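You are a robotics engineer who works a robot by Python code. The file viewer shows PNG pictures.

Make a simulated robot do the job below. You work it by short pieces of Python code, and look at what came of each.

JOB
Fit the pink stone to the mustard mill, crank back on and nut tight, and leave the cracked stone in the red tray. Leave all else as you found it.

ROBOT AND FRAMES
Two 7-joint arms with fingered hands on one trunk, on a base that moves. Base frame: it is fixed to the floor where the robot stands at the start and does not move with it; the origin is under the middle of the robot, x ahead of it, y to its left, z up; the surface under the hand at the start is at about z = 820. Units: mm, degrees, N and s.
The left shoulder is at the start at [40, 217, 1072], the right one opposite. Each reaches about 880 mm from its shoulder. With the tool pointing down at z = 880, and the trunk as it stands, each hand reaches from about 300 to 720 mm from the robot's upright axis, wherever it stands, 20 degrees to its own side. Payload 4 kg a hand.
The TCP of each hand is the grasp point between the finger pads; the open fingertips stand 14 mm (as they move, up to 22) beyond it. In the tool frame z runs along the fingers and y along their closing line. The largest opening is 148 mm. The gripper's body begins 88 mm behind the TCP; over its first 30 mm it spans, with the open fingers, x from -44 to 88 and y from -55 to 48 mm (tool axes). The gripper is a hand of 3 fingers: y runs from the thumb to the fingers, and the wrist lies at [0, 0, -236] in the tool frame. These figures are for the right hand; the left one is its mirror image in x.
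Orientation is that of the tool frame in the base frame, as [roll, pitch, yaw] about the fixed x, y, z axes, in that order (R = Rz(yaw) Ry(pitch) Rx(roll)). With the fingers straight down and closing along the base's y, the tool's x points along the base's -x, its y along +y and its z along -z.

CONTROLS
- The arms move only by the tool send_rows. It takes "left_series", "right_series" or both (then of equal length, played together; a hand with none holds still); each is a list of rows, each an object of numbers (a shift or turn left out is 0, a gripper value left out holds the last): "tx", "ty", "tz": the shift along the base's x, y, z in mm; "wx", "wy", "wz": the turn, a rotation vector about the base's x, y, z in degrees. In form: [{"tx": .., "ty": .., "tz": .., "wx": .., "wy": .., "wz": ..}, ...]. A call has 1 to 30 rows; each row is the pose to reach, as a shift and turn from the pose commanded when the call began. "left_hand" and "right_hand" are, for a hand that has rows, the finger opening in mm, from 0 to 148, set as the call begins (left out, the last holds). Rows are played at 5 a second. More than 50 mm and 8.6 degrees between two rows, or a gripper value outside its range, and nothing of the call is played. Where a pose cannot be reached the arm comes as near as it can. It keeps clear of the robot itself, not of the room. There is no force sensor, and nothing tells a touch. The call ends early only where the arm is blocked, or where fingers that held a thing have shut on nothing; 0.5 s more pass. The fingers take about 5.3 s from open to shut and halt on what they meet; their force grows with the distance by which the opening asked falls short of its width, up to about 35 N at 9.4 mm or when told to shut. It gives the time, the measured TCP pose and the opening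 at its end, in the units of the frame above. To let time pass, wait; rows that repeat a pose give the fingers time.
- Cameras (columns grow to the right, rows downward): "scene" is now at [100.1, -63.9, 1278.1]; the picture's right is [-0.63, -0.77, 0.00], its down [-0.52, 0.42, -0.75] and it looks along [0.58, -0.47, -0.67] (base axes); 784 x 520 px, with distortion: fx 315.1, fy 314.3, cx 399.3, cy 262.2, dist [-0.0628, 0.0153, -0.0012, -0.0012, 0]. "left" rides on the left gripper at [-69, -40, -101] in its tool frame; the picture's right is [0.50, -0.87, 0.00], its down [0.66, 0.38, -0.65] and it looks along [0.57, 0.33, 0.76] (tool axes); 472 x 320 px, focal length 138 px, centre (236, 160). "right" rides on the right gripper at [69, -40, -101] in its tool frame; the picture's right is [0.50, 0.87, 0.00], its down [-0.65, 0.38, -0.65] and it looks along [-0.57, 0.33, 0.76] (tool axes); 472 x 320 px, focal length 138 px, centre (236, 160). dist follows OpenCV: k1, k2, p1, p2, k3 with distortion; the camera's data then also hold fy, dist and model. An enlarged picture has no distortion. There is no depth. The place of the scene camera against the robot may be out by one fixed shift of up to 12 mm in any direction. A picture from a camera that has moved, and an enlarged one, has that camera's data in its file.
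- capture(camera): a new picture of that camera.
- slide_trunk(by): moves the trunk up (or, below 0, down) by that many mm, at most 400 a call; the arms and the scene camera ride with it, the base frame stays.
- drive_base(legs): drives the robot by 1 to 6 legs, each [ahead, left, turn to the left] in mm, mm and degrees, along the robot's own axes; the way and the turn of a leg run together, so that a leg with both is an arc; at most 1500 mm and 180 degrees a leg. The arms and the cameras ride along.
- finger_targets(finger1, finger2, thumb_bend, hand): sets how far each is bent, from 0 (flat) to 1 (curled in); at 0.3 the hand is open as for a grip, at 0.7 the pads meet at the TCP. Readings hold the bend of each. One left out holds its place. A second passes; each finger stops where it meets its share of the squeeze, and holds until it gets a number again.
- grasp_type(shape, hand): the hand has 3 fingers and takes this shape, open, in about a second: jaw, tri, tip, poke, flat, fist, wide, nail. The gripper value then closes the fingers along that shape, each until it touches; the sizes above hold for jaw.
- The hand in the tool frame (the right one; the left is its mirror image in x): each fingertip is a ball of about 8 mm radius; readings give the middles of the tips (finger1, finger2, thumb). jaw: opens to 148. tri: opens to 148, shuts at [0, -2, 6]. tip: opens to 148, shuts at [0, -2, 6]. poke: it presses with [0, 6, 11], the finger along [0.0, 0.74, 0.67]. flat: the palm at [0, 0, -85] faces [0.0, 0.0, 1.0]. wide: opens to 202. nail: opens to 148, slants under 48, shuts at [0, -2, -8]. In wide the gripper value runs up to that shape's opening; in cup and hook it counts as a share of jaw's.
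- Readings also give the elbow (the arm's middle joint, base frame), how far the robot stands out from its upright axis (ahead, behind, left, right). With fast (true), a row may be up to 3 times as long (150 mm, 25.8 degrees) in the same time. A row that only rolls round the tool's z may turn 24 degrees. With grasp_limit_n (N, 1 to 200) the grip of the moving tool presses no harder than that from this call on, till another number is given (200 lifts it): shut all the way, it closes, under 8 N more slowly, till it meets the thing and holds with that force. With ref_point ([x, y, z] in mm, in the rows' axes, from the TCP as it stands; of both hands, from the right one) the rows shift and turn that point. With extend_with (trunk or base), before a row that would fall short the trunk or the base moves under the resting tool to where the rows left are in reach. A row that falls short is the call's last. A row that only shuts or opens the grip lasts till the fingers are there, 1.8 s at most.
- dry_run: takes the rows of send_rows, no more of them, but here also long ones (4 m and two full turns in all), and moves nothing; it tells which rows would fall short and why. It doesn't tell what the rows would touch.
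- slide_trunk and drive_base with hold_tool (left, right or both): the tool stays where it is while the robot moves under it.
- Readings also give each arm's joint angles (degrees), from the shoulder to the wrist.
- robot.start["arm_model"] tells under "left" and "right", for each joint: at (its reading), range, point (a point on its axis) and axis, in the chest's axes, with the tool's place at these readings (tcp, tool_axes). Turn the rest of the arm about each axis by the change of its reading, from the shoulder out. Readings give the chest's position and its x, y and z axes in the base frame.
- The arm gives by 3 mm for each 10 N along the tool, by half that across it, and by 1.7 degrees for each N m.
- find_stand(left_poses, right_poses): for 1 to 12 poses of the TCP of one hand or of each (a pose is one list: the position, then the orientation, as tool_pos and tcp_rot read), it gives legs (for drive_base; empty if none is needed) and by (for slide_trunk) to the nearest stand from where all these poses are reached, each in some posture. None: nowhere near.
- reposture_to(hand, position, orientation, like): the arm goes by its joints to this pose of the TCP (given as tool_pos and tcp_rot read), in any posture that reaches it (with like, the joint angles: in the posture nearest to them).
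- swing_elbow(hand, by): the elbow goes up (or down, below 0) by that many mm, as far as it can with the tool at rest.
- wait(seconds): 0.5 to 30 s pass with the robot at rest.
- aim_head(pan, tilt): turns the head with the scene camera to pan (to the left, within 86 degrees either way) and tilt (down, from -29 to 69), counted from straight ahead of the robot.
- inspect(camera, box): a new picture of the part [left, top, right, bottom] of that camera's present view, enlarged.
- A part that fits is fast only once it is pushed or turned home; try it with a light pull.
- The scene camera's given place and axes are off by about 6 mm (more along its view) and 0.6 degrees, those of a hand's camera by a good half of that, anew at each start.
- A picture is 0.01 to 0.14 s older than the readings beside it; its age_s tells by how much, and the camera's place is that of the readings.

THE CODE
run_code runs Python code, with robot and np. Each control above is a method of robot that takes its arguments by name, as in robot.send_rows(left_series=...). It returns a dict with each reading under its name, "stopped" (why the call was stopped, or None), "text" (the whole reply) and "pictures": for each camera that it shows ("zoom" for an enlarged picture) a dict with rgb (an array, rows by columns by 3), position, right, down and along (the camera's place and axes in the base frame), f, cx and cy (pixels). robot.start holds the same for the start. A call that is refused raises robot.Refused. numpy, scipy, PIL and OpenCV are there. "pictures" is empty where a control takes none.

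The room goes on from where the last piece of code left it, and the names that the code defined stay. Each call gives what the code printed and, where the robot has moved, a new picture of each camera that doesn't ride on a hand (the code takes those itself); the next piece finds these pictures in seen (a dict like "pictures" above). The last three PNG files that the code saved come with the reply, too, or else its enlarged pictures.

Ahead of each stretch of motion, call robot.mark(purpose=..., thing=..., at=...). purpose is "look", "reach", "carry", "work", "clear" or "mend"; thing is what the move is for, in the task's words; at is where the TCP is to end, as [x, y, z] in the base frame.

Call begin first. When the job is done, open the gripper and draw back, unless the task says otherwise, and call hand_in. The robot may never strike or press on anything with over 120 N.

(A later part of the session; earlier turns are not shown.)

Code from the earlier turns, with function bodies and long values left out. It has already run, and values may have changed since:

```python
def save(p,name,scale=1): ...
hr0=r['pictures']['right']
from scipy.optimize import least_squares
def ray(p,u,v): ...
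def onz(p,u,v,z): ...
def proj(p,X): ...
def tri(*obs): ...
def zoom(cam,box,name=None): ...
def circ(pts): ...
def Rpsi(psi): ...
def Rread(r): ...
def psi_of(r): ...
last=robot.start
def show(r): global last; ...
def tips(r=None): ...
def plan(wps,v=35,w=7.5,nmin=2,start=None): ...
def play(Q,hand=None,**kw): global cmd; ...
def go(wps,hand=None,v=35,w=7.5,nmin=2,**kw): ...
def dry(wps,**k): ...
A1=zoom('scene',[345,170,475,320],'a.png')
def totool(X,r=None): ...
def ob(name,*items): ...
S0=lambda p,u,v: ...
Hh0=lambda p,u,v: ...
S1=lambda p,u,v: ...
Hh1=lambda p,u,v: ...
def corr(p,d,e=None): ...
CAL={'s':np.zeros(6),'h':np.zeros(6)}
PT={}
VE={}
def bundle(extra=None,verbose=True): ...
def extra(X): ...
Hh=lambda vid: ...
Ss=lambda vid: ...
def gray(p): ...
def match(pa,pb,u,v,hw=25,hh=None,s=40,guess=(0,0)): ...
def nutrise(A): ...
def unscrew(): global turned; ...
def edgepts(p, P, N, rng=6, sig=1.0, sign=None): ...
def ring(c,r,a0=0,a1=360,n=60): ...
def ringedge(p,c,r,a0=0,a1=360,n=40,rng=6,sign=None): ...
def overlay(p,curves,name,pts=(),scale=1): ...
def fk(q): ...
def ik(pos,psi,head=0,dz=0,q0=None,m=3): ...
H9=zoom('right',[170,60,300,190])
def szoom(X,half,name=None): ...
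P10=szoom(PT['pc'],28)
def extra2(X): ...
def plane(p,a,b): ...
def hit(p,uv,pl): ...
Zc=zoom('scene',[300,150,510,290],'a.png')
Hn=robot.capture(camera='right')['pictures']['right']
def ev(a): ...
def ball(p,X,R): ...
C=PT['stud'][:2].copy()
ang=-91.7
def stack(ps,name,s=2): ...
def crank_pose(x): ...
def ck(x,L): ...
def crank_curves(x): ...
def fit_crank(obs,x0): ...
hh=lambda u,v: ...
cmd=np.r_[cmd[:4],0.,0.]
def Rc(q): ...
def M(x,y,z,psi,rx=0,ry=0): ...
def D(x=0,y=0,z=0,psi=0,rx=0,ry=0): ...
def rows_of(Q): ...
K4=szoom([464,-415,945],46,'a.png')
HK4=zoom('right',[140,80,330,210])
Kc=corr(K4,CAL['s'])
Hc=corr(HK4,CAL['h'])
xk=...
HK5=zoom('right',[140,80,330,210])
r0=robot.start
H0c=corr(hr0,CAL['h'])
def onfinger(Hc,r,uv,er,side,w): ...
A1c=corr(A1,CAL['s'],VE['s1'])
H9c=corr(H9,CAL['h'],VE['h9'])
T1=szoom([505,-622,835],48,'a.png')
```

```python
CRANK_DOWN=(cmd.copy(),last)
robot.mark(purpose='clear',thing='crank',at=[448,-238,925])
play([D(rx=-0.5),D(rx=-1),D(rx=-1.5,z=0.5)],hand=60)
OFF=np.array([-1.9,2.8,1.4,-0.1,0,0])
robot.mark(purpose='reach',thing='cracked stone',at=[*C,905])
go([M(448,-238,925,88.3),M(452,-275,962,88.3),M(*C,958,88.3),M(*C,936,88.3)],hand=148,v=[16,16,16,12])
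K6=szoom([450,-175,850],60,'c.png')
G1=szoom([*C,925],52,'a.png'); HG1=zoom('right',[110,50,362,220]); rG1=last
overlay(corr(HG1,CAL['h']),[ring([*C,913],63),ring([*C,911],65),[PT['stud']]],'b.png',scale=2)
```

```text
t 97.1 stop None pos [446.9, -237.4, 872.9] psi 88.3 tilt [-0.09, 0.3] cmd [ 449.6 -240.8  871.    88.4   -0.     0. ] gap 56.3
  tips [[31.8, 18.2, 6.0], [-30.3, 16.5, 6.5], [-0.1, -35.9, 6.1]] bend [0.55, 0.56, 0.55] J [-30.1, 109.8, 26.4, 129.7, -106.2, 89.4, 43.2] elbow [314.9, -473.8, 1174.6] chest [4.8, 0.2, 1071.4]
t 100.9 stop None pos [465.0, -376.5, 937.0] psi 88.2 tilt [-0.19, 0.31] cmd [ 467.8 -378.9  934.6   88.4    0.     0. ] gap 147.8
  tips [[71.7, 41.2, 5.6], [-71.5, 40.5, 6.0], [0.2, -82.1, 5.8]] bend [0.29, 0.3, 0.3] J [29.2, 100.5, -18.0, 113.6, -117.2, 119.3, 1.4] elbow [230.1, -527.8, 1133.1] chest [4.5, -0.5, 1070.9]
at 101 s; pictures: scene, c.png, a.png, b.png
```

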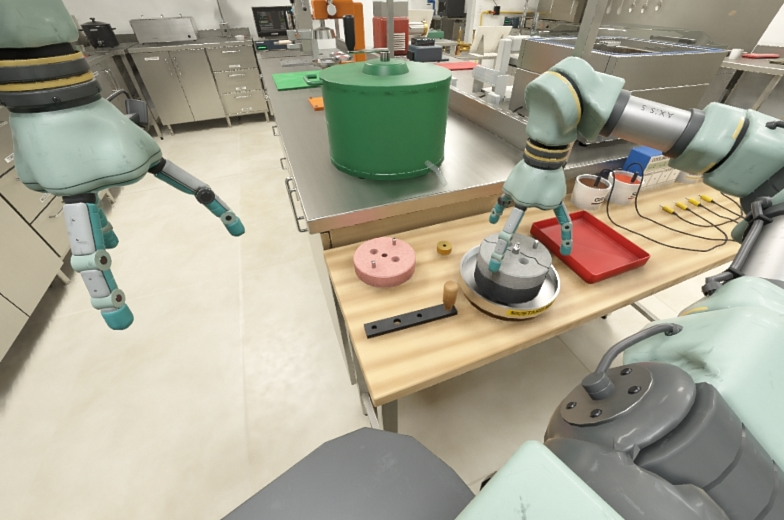

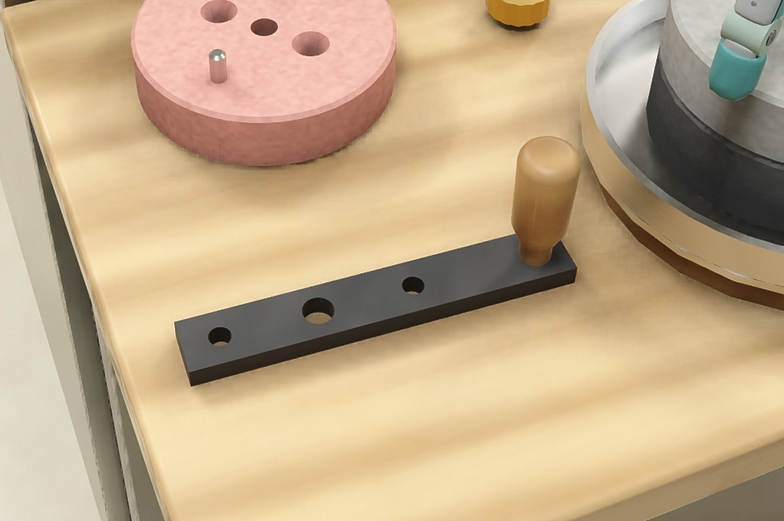

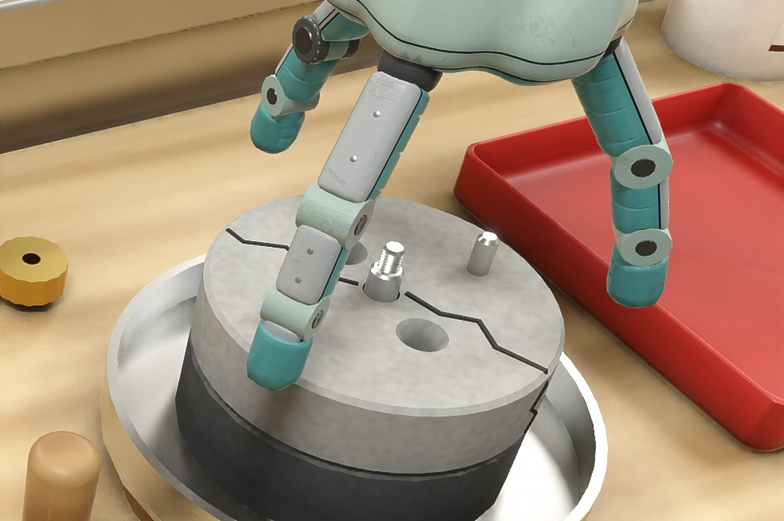

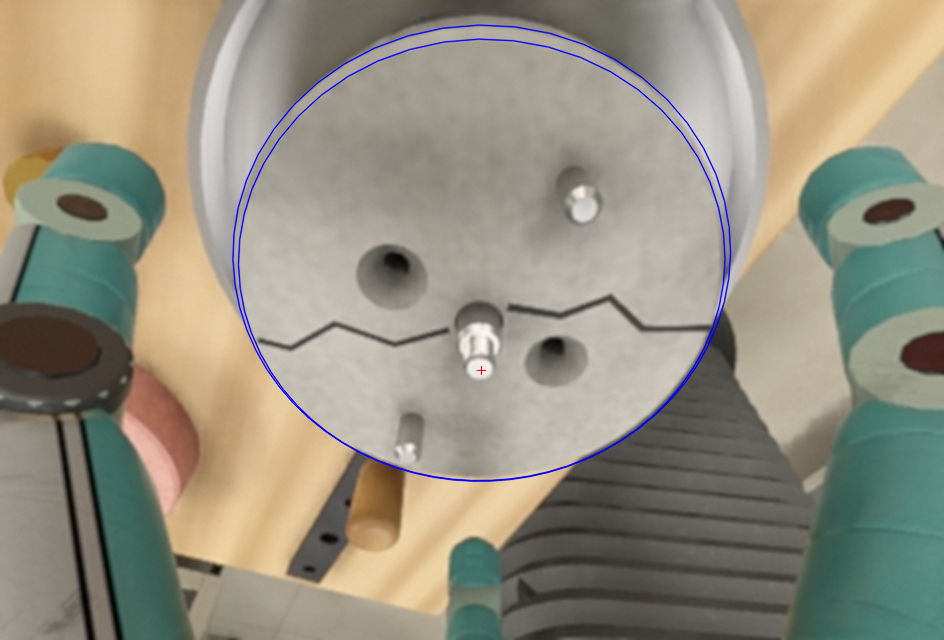

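```python
OFF=np.array([-2.6,2.5,2.0,-0.1,0,0])
go([M(*C,904.5,88.3)],v=12)
play([cmd],hand=110,grasp_limit_n=35)
G2=szoom([*C,915],52,'a.png'); HG2=zoom('right',[110,70,362,240]); rG2=last
STONE_PICK=(cmd.copy(),last)
robot.mark(purpose='carry',thing='cracked stone',at=[506,-622,848])
go([D(z=10)],v=4)
G3=szoom([*C,915],52,'b.png'); HG3=zoom('right',[110,70,362,240]); rG3=last
stack([HG2,HG3],'c.png')
```

```text
t 102.4 stop None pos [465.8, -375.4, 904.7] psi 88.2 tilt [-0.09, 0.3] cmd [ 468.5 -378.6  902.5   88.4    0.     0. ] gap 147.8
  tips [[71.7, 41.2, 5.6], [-71.5, 40.5, 6.0], [0.2, -82.1, 5.8]] bend [0.29, 0.3, 0.3] J [32.3, 100.4, -26.9, 115.0, -115.7, 111.4, 5.5] elbow [228.3, -532.3, 1133.3] chest [4.4, -0.5, 1071.8]
t 103.7 stop None pos [465.6, -375.3, 904.8] psi 88.3 tilt [0.01, 0.3] cmd [ 468.5 -378.6  902.5   88.4    0.     0. ] gap 122.9
  tips [[61.0, 33.6, 6.2], [-59.1, 33.2, 6.1], [0.3, -67.4, 7.3]] bend [0.37, 0.38, 0.37] J [32.6, 100.5, -27.2, 115.3, -115.6, 111.0, 5.8] elbow [228.9, -534.0, 1129.8] chest [4.1, -0.5, 1071.8]
t 105.1 stop None pos [466.2, -374.7, 908.4] psi 88.3 tilt [-0.39, 0.41] cmd [ 468.5 -378.6  912.5   88.4    0.     0. ] gap 122.1
  tips [[61.0, 33.6, 6.2], [-58.7, 34.7, 5.8], [0.3, -67.4, 7.3]] bend [0.37, 0.38, 0.37] J [31.5, 100.1, -24.7, 114.9, -116.2, 113.4, 4.8] elbow [232.2, -530.9, 1129.3] chest [5.1, -2.3, 1070.8]
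at 105 s; pictures: scene, a.png, b.png, c.png
```

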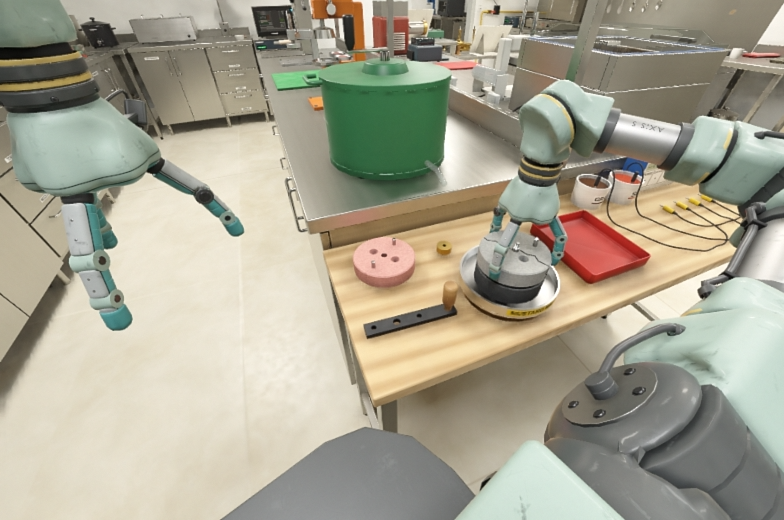

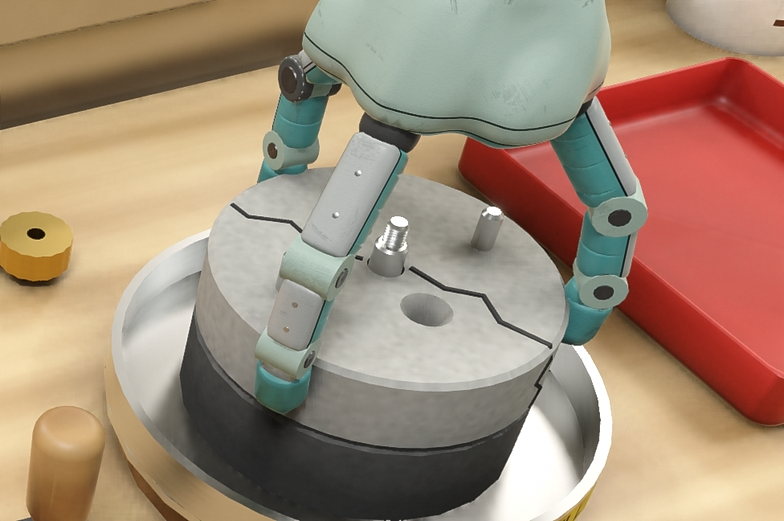

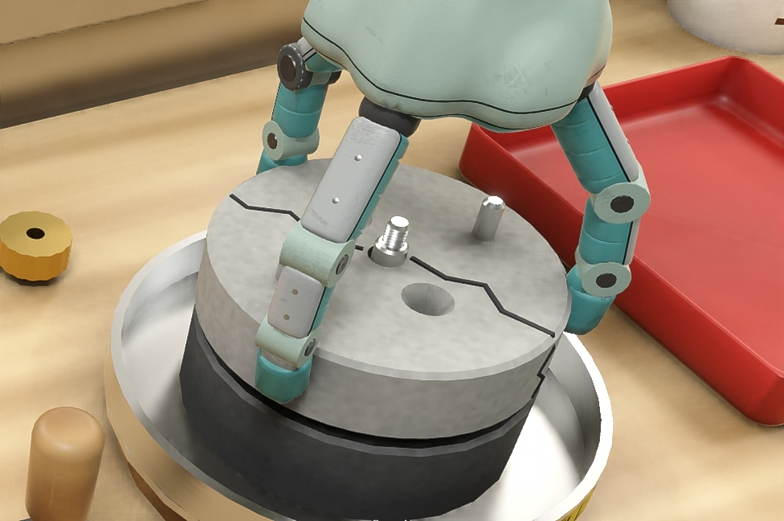

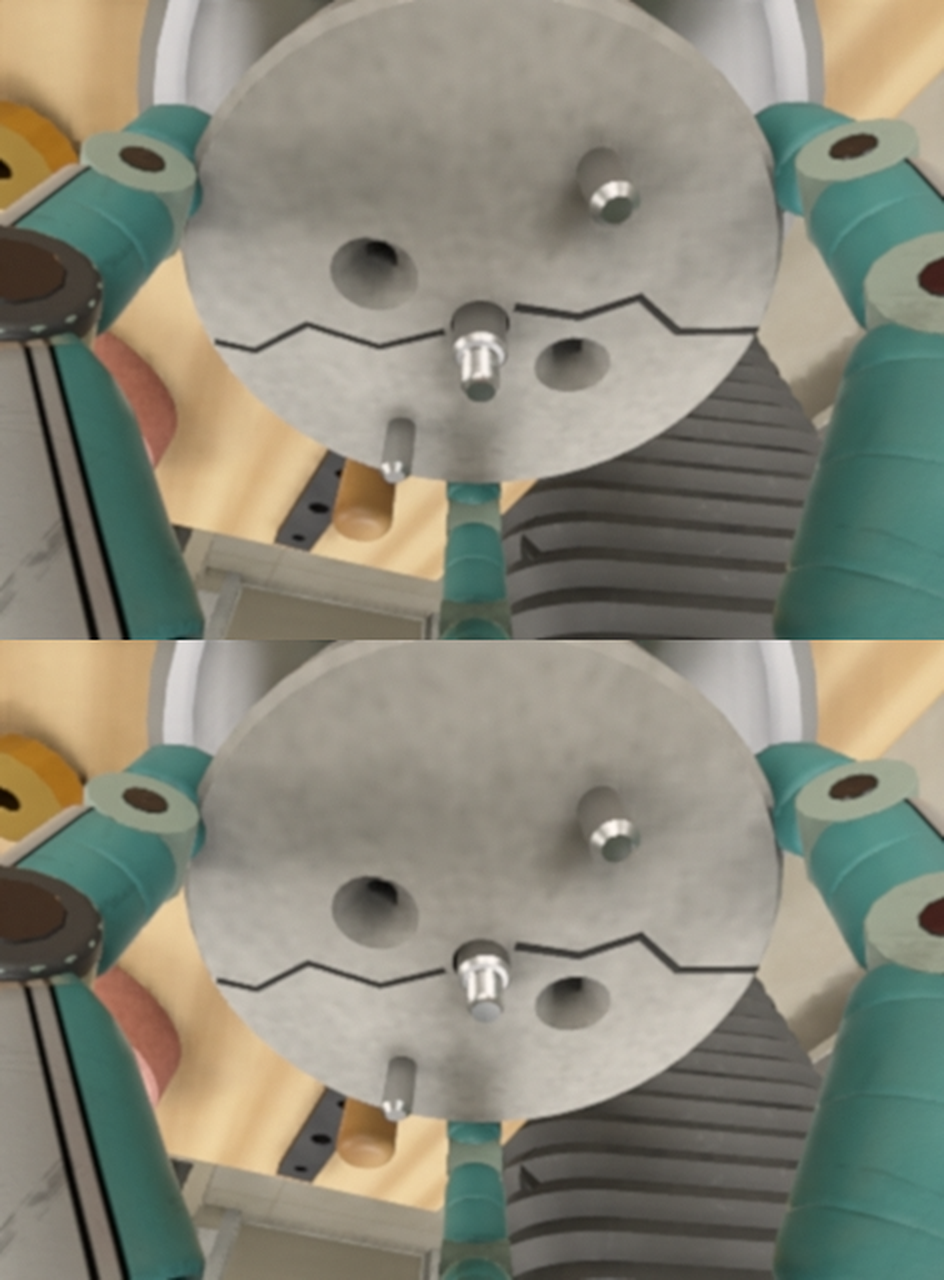

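```python
go([D(x=-0.6,y=-0.8,z=10),D(x=-0.6,y=-0.8,z=36),D(x=-0.6,y=-0.8,z=62)],v=[5,7,12])
STONE_UP=(cmd.copy(),last)
G4=szoom([*C,945],56,'a.png'); HG4=zoom('right',[110,70,362,240]); rG4=last; save(HG4,'b.png',2)
def rect(c,hx,hy,z,a=0): return np.array([[*(np.array(c)+sx*hx*ev(a)+sy*hy*ev(a+90)),z] for sx,sy in [(1,1),(1,-1),(-1,-1),(-1,1),(1,1)]])
T1c=corr(T1,CAL['s'])
for z in (849,851,853,855): print(z,[onz(T1c,*uv,z)[:2] for uv in [(436,421),(747,318),(376,80),(102,149)]],[onz(T1c,*uv,823)[:2] for uv in [(414,469),(712,368),(89,200)]])
overlay(T1c,[rect([508,-625],101,86,851,0.6),rect([508,-625],96,81,823,0.6)],'c.png')
```

```text
t 108.0 stop None pos [467.1, -375.5, 975.4] psi 88.2 tilt [-0.19, 0.31] cmd [ 467.9 -379.4  974.5   88.4    0.     0. ] gap 122.1
  tips [[61.1, 35.3, 5.6], [-58.7, 34.7, 5.8], [0.3, -67.4, 7.3]] bend [0.37, 0.38, 0.37] J [21.0, 102.5, -4.9, 110.7, -117.0, 125.6, -3.0] elbow [234.5, -525.8, 1155.0] chest [5.3, -1.9, 1071.0]
849 [array([ 410.2, -547. ]), array([ 415.2, -716.4]), array([ 611.6, -711.4]), array([ 606.3, -543.6])] [array([ 409.2, -549. ]), array([ 413.9, -714.2]), array([ 601.9, -541.7])]
851 [array([ 408.8, -544.5]), array([ 413.9, -713.1]), array([ 609.3, -708.2]), array([ 604. , -541.2])] [array([ 409.2, -549. ]), array([ 413.9, -714.2]), array([ 601.9, -541.7])]
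853 [array([ 407.5, -542.1]), array([ 412.5, -709.9]), array([ 607., -705.]), array([ 601.8, -538.8])] [array([ 409.2, -549. ]), array([ 413.9, -714.2]), array([ 601.9, -541.7])]
855 [array([ 406.2, -539.7]), array([ 411.1, -706.7]), array([ 604.7, -701.8]), array([ 599.5, -536.3])] [array([ 409.2, -549. ]), array([ 413.9, -714.2]), array([ 601.9, -541.7])]
at 108 s; pictures: scene, a.png, b.png, c.png
```

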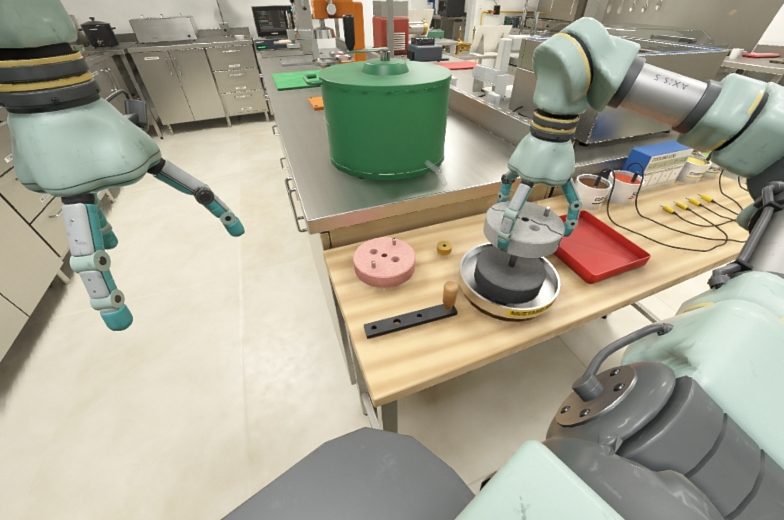

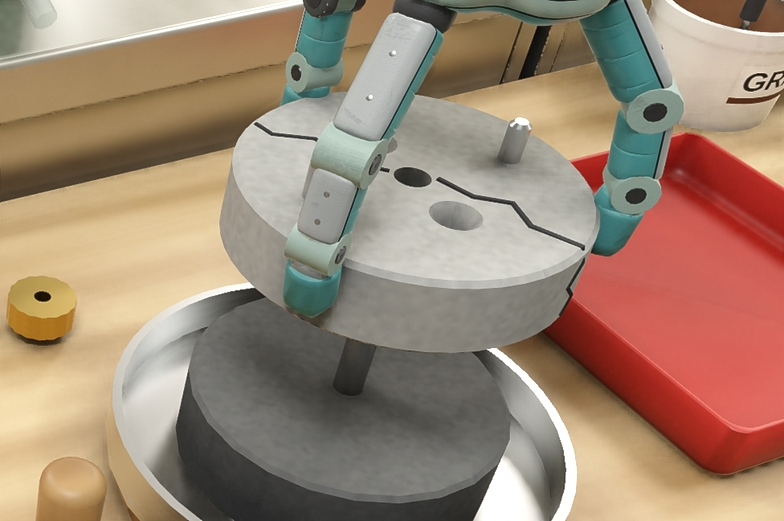

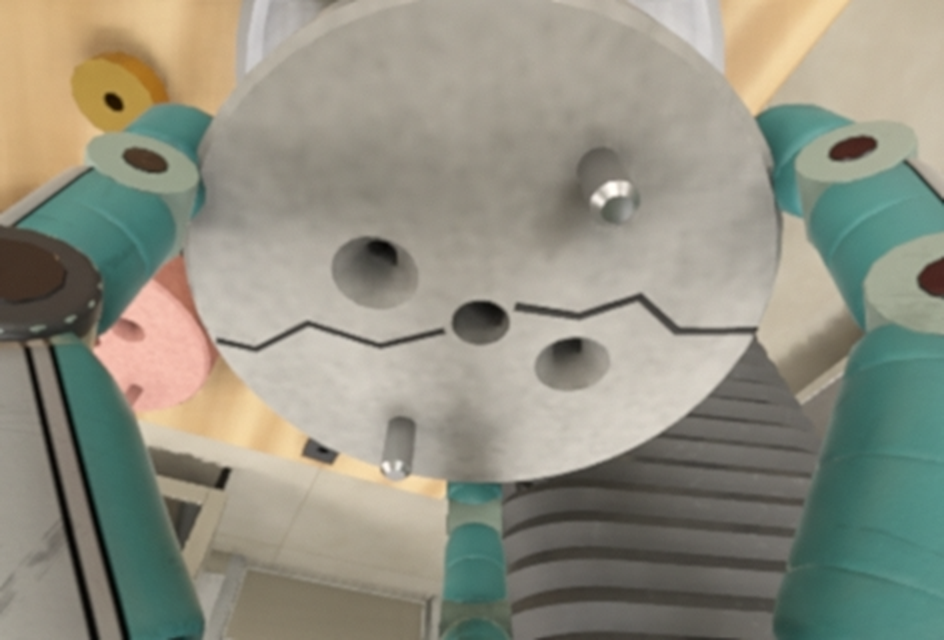

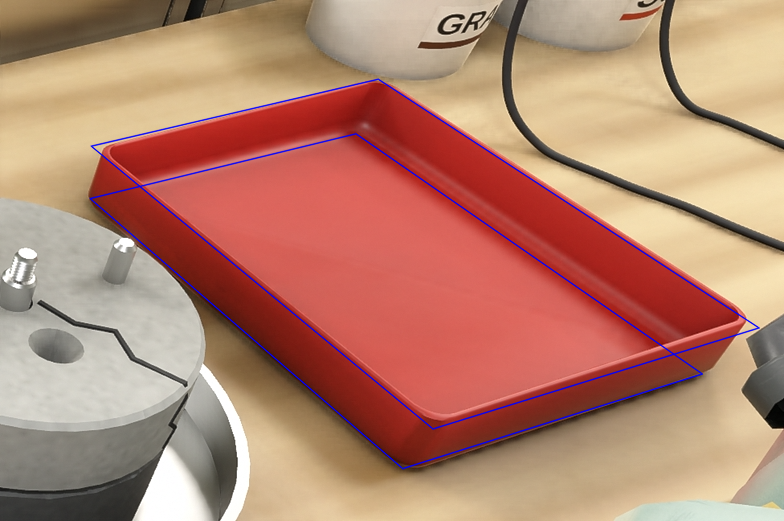

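```python
OFF=np.array([-1.3,3.5,0.5,-0.2,0,0])
TR=np.array([506,-628.])
robot.mark(purpose='carry',thing='cracked stone',at=[*TR,848])
go([M(484,-490,975,89),M(504,-615,950,90.5),M(*TR,915,91),M(*TR,880,91)],v=[26,26,20,14])
T2=szoom([505,-622,850],50,'a.png'); HT2=robot.capture(camera='right')['pictures']['right']
overlay(corr(HT2,CAL['h']),[rect([509,-628],101,86,850,1.5)],'b.png',scale=2)
```

```text
t 112.3 stop None pos [505.6, -628.4, 880.9] psi 90.9 tilt [-0.2, -0.0] cmd [ 507.3 -631.5  879.5   91.2    0.     0. ] gap 121.8
  tips [[61.1, 35.3, 5.6], [-58.3, 33.4, 6.3], [0.3, -67.4, 7.3]] bend [0.36, 0.38, 0.37] J [23.6, 100.5, -32.5, 61.1, -110.8, 105.5, -48.6] elbow [239.3, -528.2, 1129.2] chest [5.8, -2.6, 1071.8]
at 112 s; pictures: scene, a.png, b.png
```

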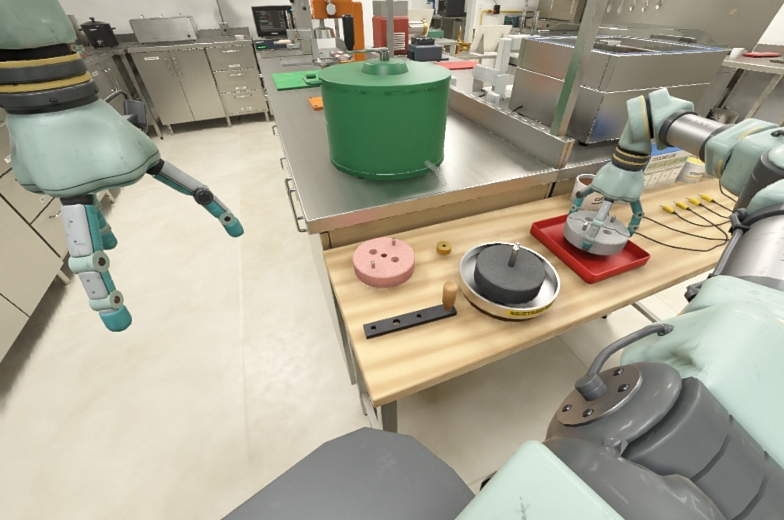

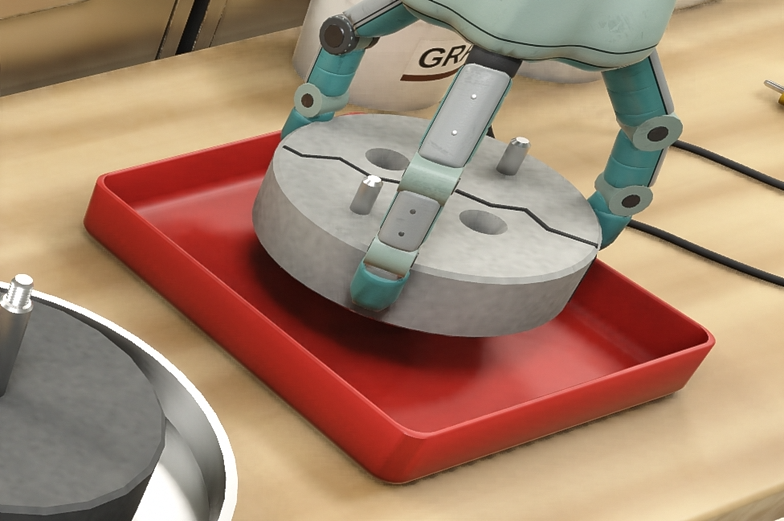

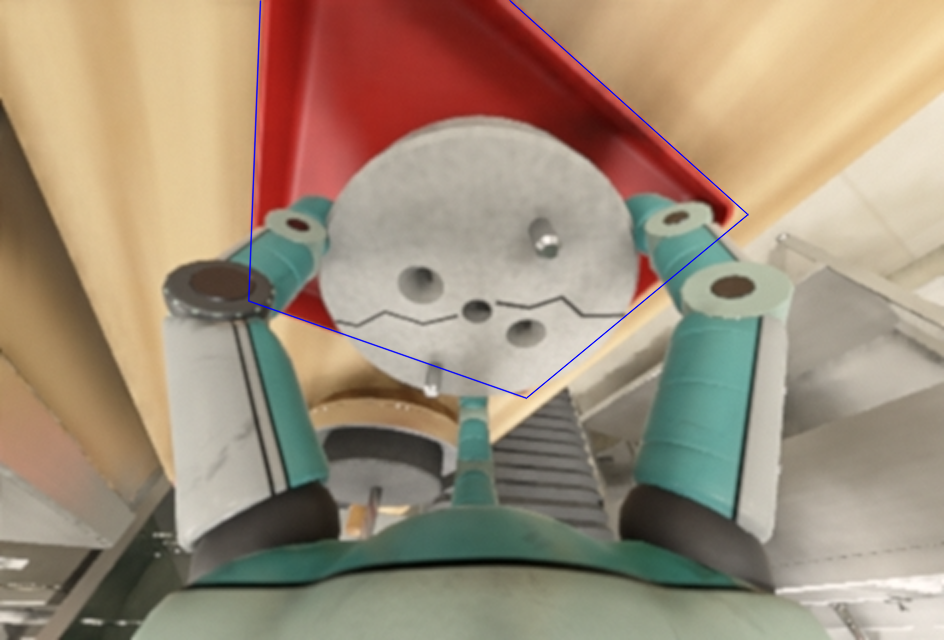

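```python
z0=cmd[2]
go([D(y=1.2,z=-22),D(y=1.2,z=-37)],v=[10,4])
T3=szoom([505,-622,850],50,'a.png'); HT3=robot.capture(camera='right')['pictures']['right']
overlay(corr(HT3,CAL['h']),[rect([509,-628],101,86,850,1.5)],'b.png',scale=2)
```

```text
t 114.3 stop None pos [505.4, -627.3, 849.0] psi 91.1 tilt [0.1, 0.1] cmd [ 507.3 -630.3  842.5   91.2    0.     0. ] gap 121.7
  tips [[61.1, 35.3, 5.6], [-58.3, 33.4, 6.3], [0.3, -67.4, 7.3]] bend [0.37, 0.38, 0.37] J [26.0, 99.3, -39.7, 61.9, -106.2, 98.5, -45.5] elbow [238.1, -531.4, 1118.0] chest [5.0, -2.0, 1071.7]
at 114 s; pictures: scene, a.png, b.png
```

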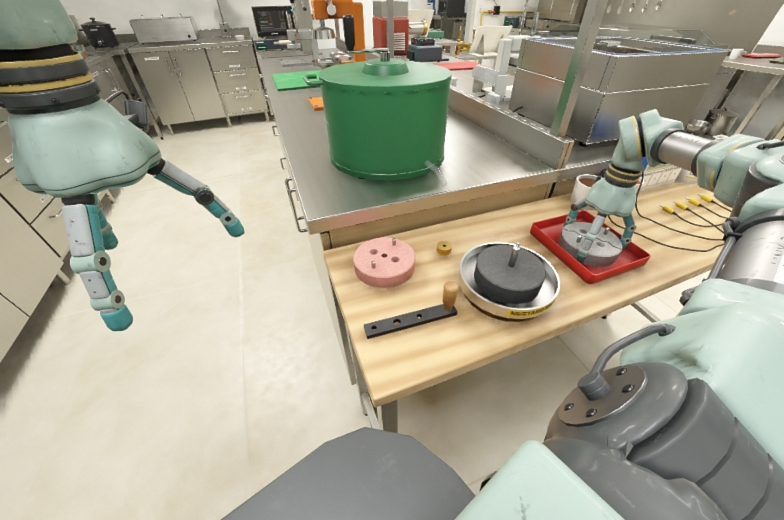

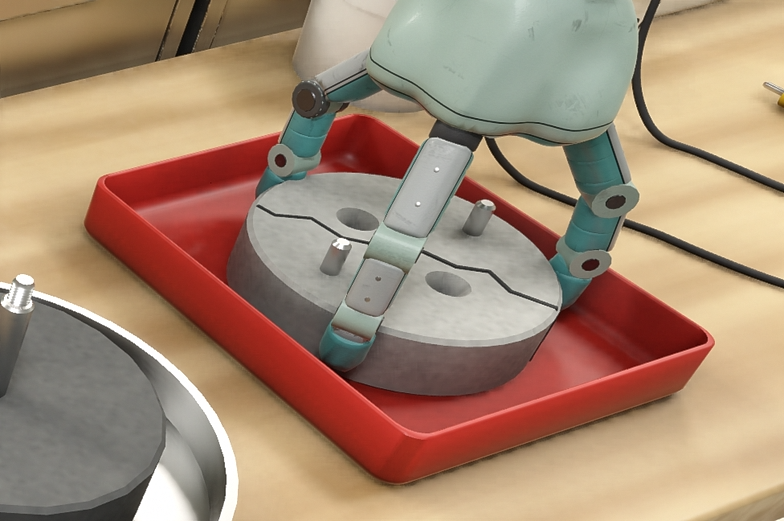

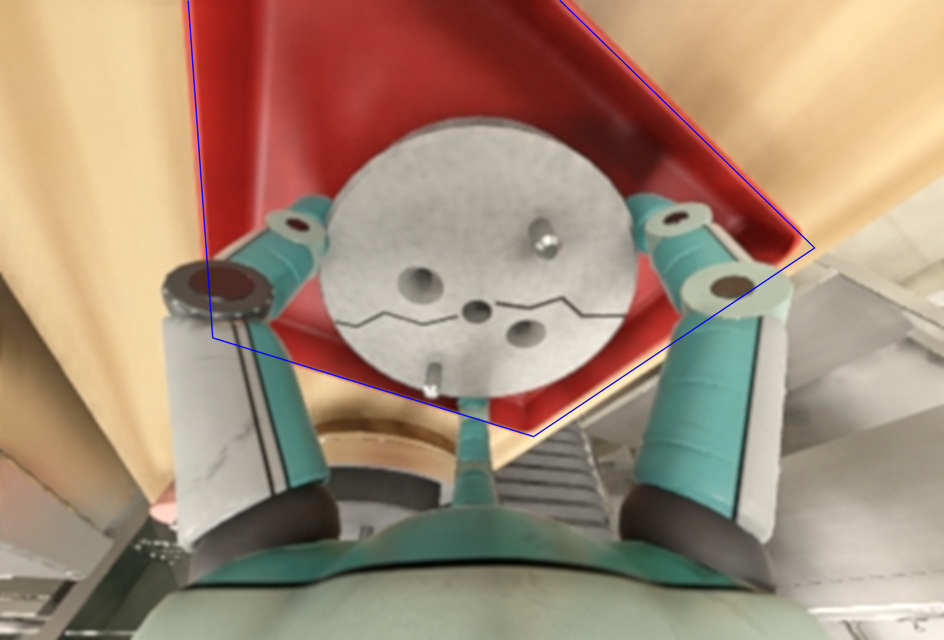

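```python
pl=plane(corr(Zc,CAL['s']),(38,263),(720,124))
Hnc=corr(Hn,CAL['h']); print([hit(Hnc,hh(*uv),pl) for uv in [(700,355),(940,167)]])
Pz=szoom(PT['pc'],28,'a.png'); Pzc=corr(Pz,CAL['s']); print(match(P10,Pz,408,271,40),proj(Pzc,PT['pc']))
PC=PT['pc'][:2]; pa=np.degrees(np.arctan2(*(PT['ppB']-PT['ppA'])[[1,0]])); print(pa)
dry([D(z=60),M(520,-540,962,95),M(560,-376,965,112),M(598,-215,950,128),M(*PC,900,132),M(*PC,845,132),M(*PC,965,132),M(*C,970,88.3),M(*C,905,88.3)])
Sp=szoom([*C,905],26,'b.png')
```

```text
[array([ 751.8, -433.7,  886.2]), array([ 767.9, -235.4,  871.2])]
[-13.32, -6.82, 1.0] [[396.2 264.5]]
-47.83173717116875
every row is in reach
right fingertips at the last pose, as now bent (base frame): [[429.0, -437.0, 900.0], [433.0, -318.0, 900.0], [533.0, -379.0, 899.0]]
at 114 s; pictures: scene, a.png, b.png
```

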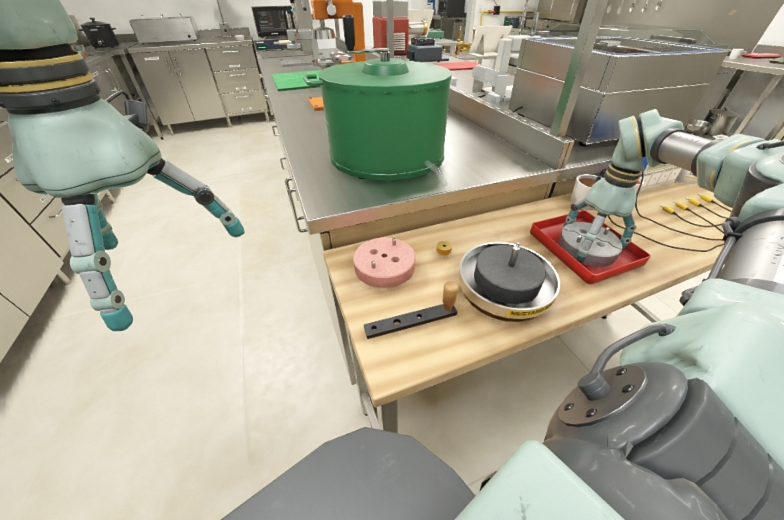

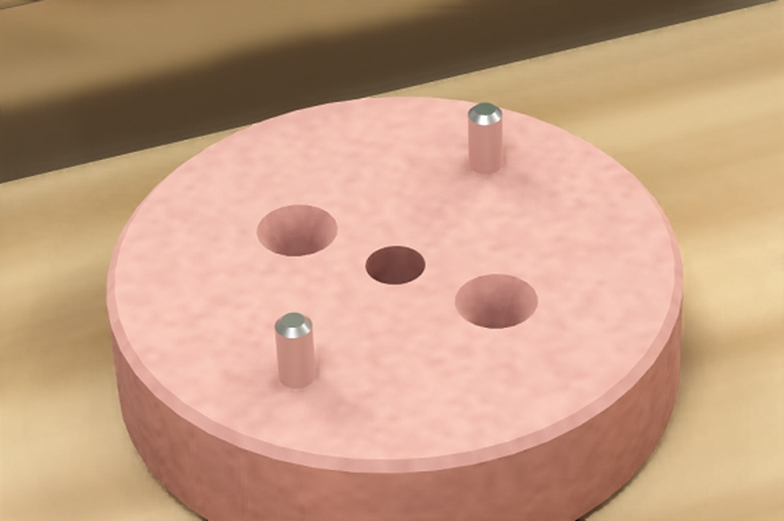

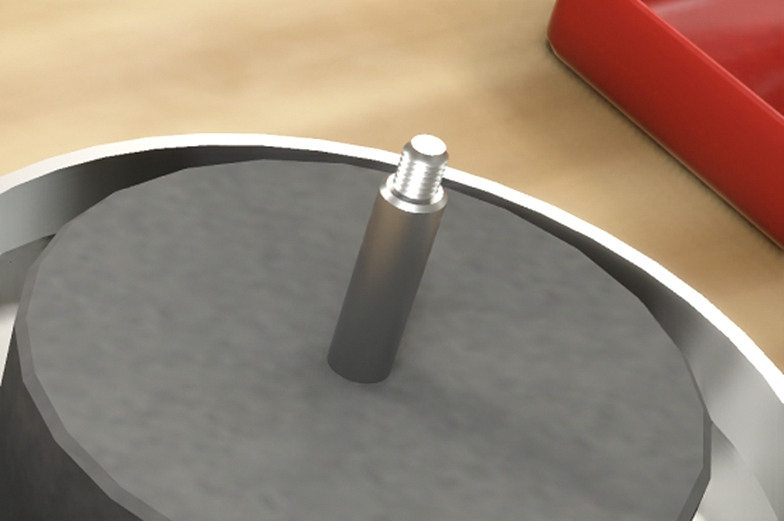

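```python
robot.mark(purpose='clear',thing='cracked stone',at=[*TR,900])
play([D(z=0.5),D(z=1.5),D(z=2.5),D(z=3)],hand=140)
OFF=np.array([-2.2,2.5,2.0,-0.1,0,0])
robot.mark(purpose='reach',thing='pink stone',at=[*PC,845])
Q=plan([D(z=60),M(520,-540,962,97),M(560,-376,965,114),M(598,-215,945,129),M(*PC,905,132.2),M(*PC,878,132.2)],v=[24,36,40,36,28,14])
play(Q[:4]); play(Q[4:],hand=148)
T4=szoom([505,-622,850],50,'c.png')
P1=szoom([*PC,860],36,'a.png'); HP1=zoom('right',[110,50,362,220]); rP1=last
overlay(corr(HP1,CAL['h']),[ring(PT['pc'],63),ring(PT['pc']-[0,0,2],65),ring(PT['pc'],6.5),[PT['ppA']],[PT['ppB']]],'b.png',scale=2)
```

```text
t 116.9 stop None pos [504.8, -626.6, 847.3] psi 91.1 tilt [-0.2, 0.1] cmd [ 507.3 -630.3  845.5   91.2    0.     0. ] gap 142.1
  tips [[66.7, 38.6, 6.2], [-66.8, 38.7, 6.0], [-1.1, -78.7, 7.1]] bend [0.32, 0.32, 0.31] J [25.5, 98.9, -38.9, 61.5, -106.9, 99.0, -45.6] elbow [240.8, -530.4, 1117.5] chest [4.6, -1.8, 1071.6]
t 118.1 stop None pos [506.5, -625.0, 915.1] psi 91.1 tilt [-0.2, -0.0] cmd [ 507.8 -627.4  914.5   91.4    0.     0. ] gap 142.1
  tips [[67.5, 38.7, 6.3], [-66.8, 38.7, 6.0], [-1.1, -78.7, 7.1]] bend [0.32, 0.32, 0.31] J [19.8, 101.1, -22.9, 59.7, -117.1, 113.6, -52.6] elbow [240.7, -528.2, 1137.4] chest [3.4, -1.2, 1070.5]
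t 121.8 stop None pos [604.7, -168.7, 878.6] psi 132.0 tilt [-0.28, 0.01] cmd [ 606.7 -171.9  876.   132.3    0.     0. ] gap 147.4
  tips [[71.5, 41.3, 6.2], [-70.2, 41.3, 5.4], [0.1, -81.6, 6.5]] bend [0.3, 0.3, 0.31] J [-55.3, 131.6, 42.6, 92.5, -91.3, 83.6, -15.5] elbow [412.7, -358.0, 1198.4] chest [5.0, 0.5, 1070.1]
at 122 s; pictures: scene, c.png, a.png, b.png
```

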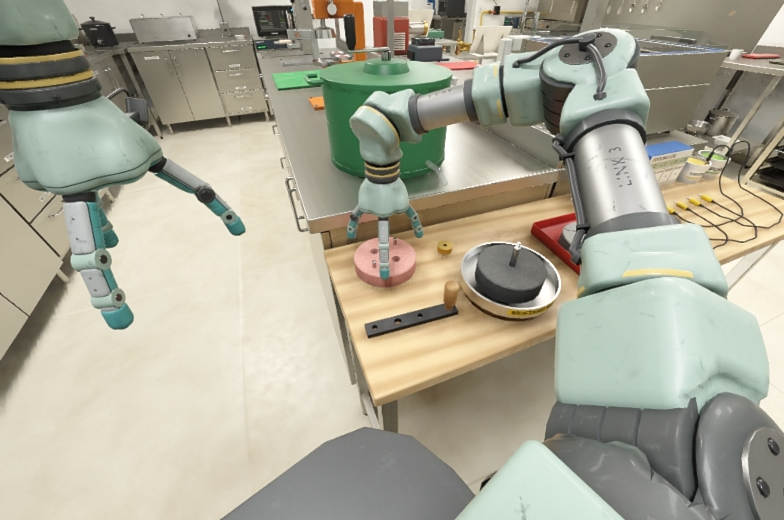

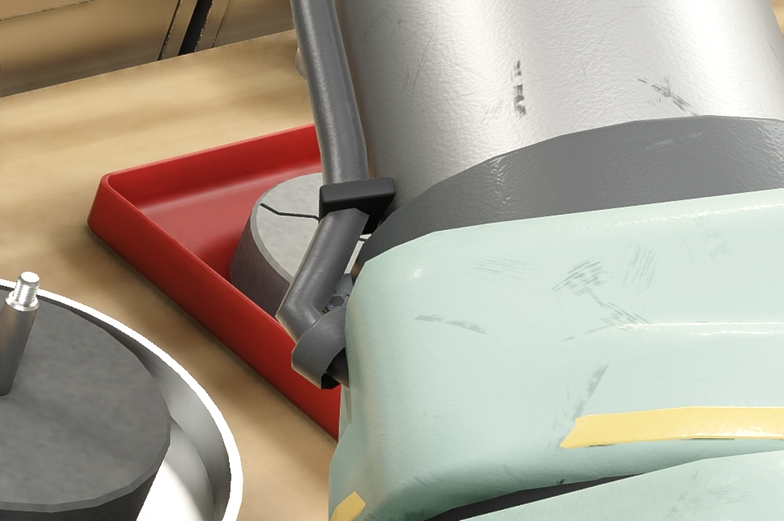

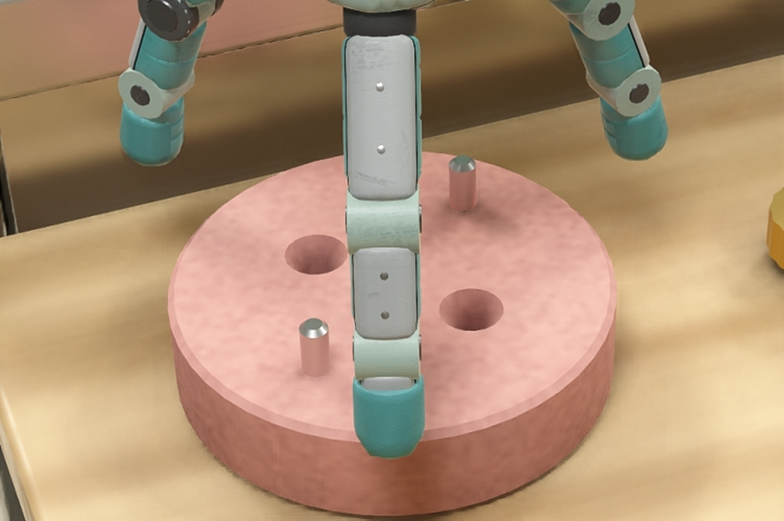

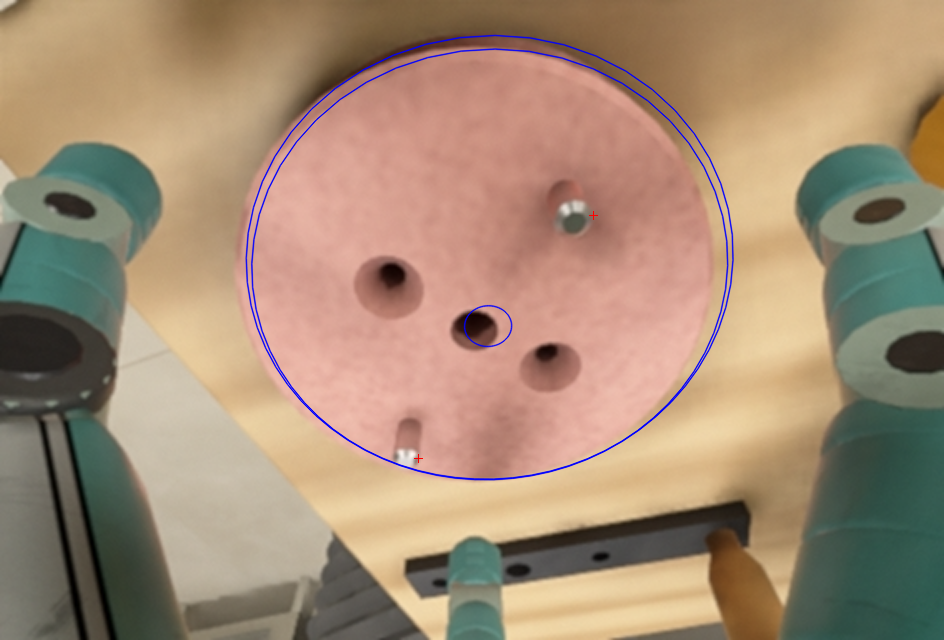

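```python
SK=dict(c=[0,0,0],pB=[41.7,0,15.7],pA=[-41.7,0,15.7],f1=[0,-25.9,0],f2=[0,25.9,0])
def stone_curves(x): return [ck(x,ring([0,0,0],63)),ck(x,ring([0,0,-2],65)),ck(x,ring([0,0,0],6.5)),ck(x,ring(SK['f1'],8.8)),ck(x,ring(SK['f2'],8.8)),ck(x,ring(SK['pA'],2.4)),ck(x,ring(SK['pB'],2.4))]
def fit_stone(obs,x0,flat=False):
    def f(x): return np.concatenate([(proj(p,ck(x,SK[k]))[0]-uv)/(1. if p['f']>1000 else .5) for p,k,uv in obs]+[np.array(x[4:6])/(.1 if flat else 3)])
    s=least_squares(f,x0); print('res',s.fun.round(1),'sd',np.sqrt(np.diag(np.linalg.inv(s.jac.T@s.jac))).round(2).tolist()); return s.x
Hc=corr(HP1,CAL['h']); Pc=corr(P1,CAL['s'])
o=[(Hc,'c',hh(474,330)),(Hc,'pB',hh(574,223)),(Hc,'pA',hh(406,461)),(Hc,'f1',hh(550,367)),(Hc,'f2',hh(389,287))]
xp=fit_stone(o,[*PT['pc'],pa,0,0],True); print(xp,totool(xp[:3]))
Hg=corr(HG1,CAL['h'])
xg=fit_stone([(Hg,'pB',hh(585,210)),(Hg,'pA',hh(406,456)),(Hg,'f1',hh(556,361)),(Hg,'f2',hh(392,276))],[*C,913,ang,0,0],True); print(xg,totool(xg[:3],rG1))
overlay(Hc,stone_curves(xp),'a.png',scale=2); overlay(Pc,stone_curves(xp)+[ball(Pc,t,8) for t in tips()],'b.png')
```

```text
res [ 0.5  0.1 -0.3 -0.7 -0.6 -0.6  0.1  0.8  0.4  0.6 -0.1  0.2] sd [0.29, 0.14, 0.5, 0.23, 0.1, 0.1]
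[ 604.1 -165.5  852.7  -48.1   -0.     0. ] [-2.7 -1.8 25.9]
res [ 0.1 -0.8  0.  -0.7 -0.5  1.   0.3  0.7 -0.1  0.1] sd [0.19, 0.24, 0.48, 0.22, 0.1, 0.1]
[ 466.3 -376.1  911.8  -92.6   -0.     0. ] [-0.3 -1.4 25.2]
at 122 s; pictures: a.png, b.png
```

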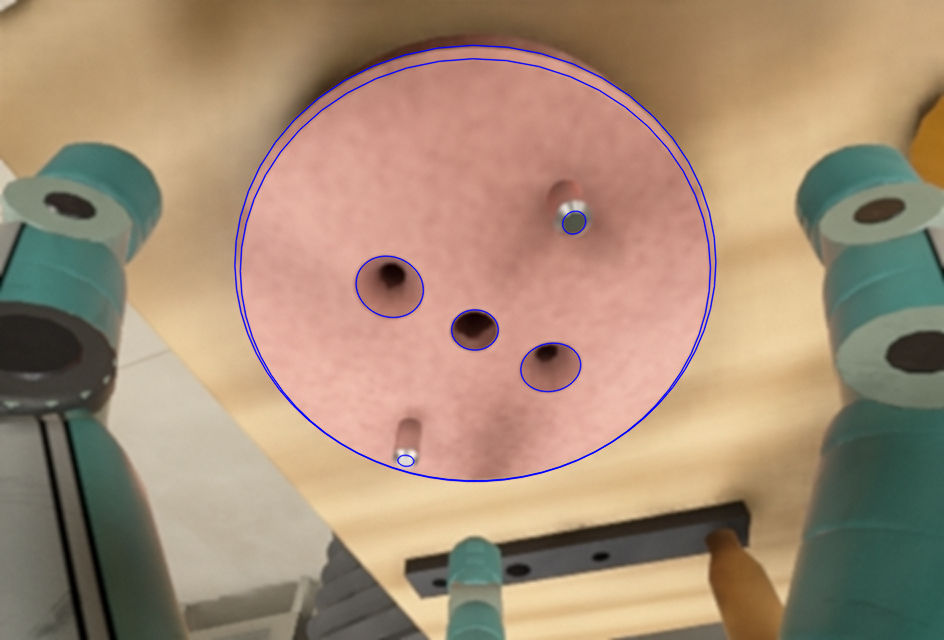

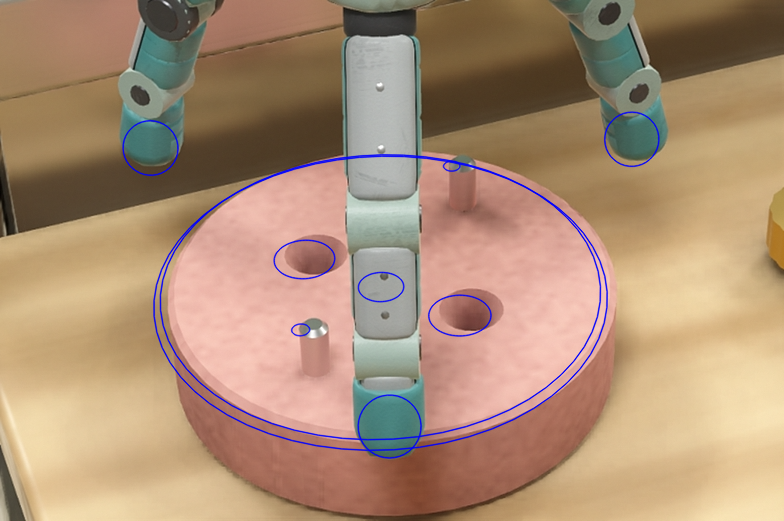

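```python
go([D(y=1.6,x=-0.2,z=-33.8)],v=12)
play([cmd],hand=110,grasp_limit_n=35)
HP2=zoom('right',[110,70,362,240]); rP2=last
robot.mark(purpose='carry',thing='pink stone',at=[*C,905])
go([D(z=8),D(z=24)],v=[4,9])
P3=szoom([*PC,865],40,'a.png'); HP3=zoom('right',[110,70,362,240]); rP3=last
stack([HP2,HP3],'c.png')
```

```text
t 123.3 stop None pos [603.9, -166.6, 844.4] psi 132.0 tilt [-0.28, 0.01] cmd [ 606.5 -170.3  842.2  132.3    0.     0. ] gap 147.4
  tips [[71.5, 41.3, 6.2], [-70.2, 41.3, 5.4], [0.1, -81.6, 6.5]] bend [0.3, 0.3, 0.31] J [-59.0, 131.6, 42.2, 93.4, -92.0, 78.8, -12.2] elbow [417.8, -356.4, 1183.1] chest [4.9, 0.5, 1070.1]
t 124.5 stop None pos [603.7, -166.7, 844.7] psi 131.9 tilt [-0.2, 0.22] cmd [ 606.5 -170.3  842.2  132.3    0.     0. ] gap 124.5
  tips [[60.3, 33.2, 7.9], [-59.6, 33.7, 6.9], [-0.4, -68.6, 6.8]] bend [0.37, 0.37, 0.36] J [-59.0, 131.4, 42.3, 93.5, -92.0, 78.7, -12.1] elbow [416.0, -355.5, 1184.7] chest [4.7, 0.3, 1070.1]
t 126.1 stop None pos [603.8, -168.7, 867.6] psi 132.1 tilt [-0.34, 0.23] cmd [ 606.5 -170.3  866.2  132.3    0.     0. ] gap 123.9
  tips [[60.3, 33.2, 7.9], [-59.6, 33.7, 6.9], [-0.4, -68.6, 6.8]] bend [0.37, 0.37, 0.36] J [-55.8, 131.8, 41.6, 93.1, -90.8, 81.6, -14.2] elbow [412.8, -356.1, 1197.0] chest [5.8, -1.4, 1070.0]
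at 126 s; pictures: scene, a.png, c.png
```

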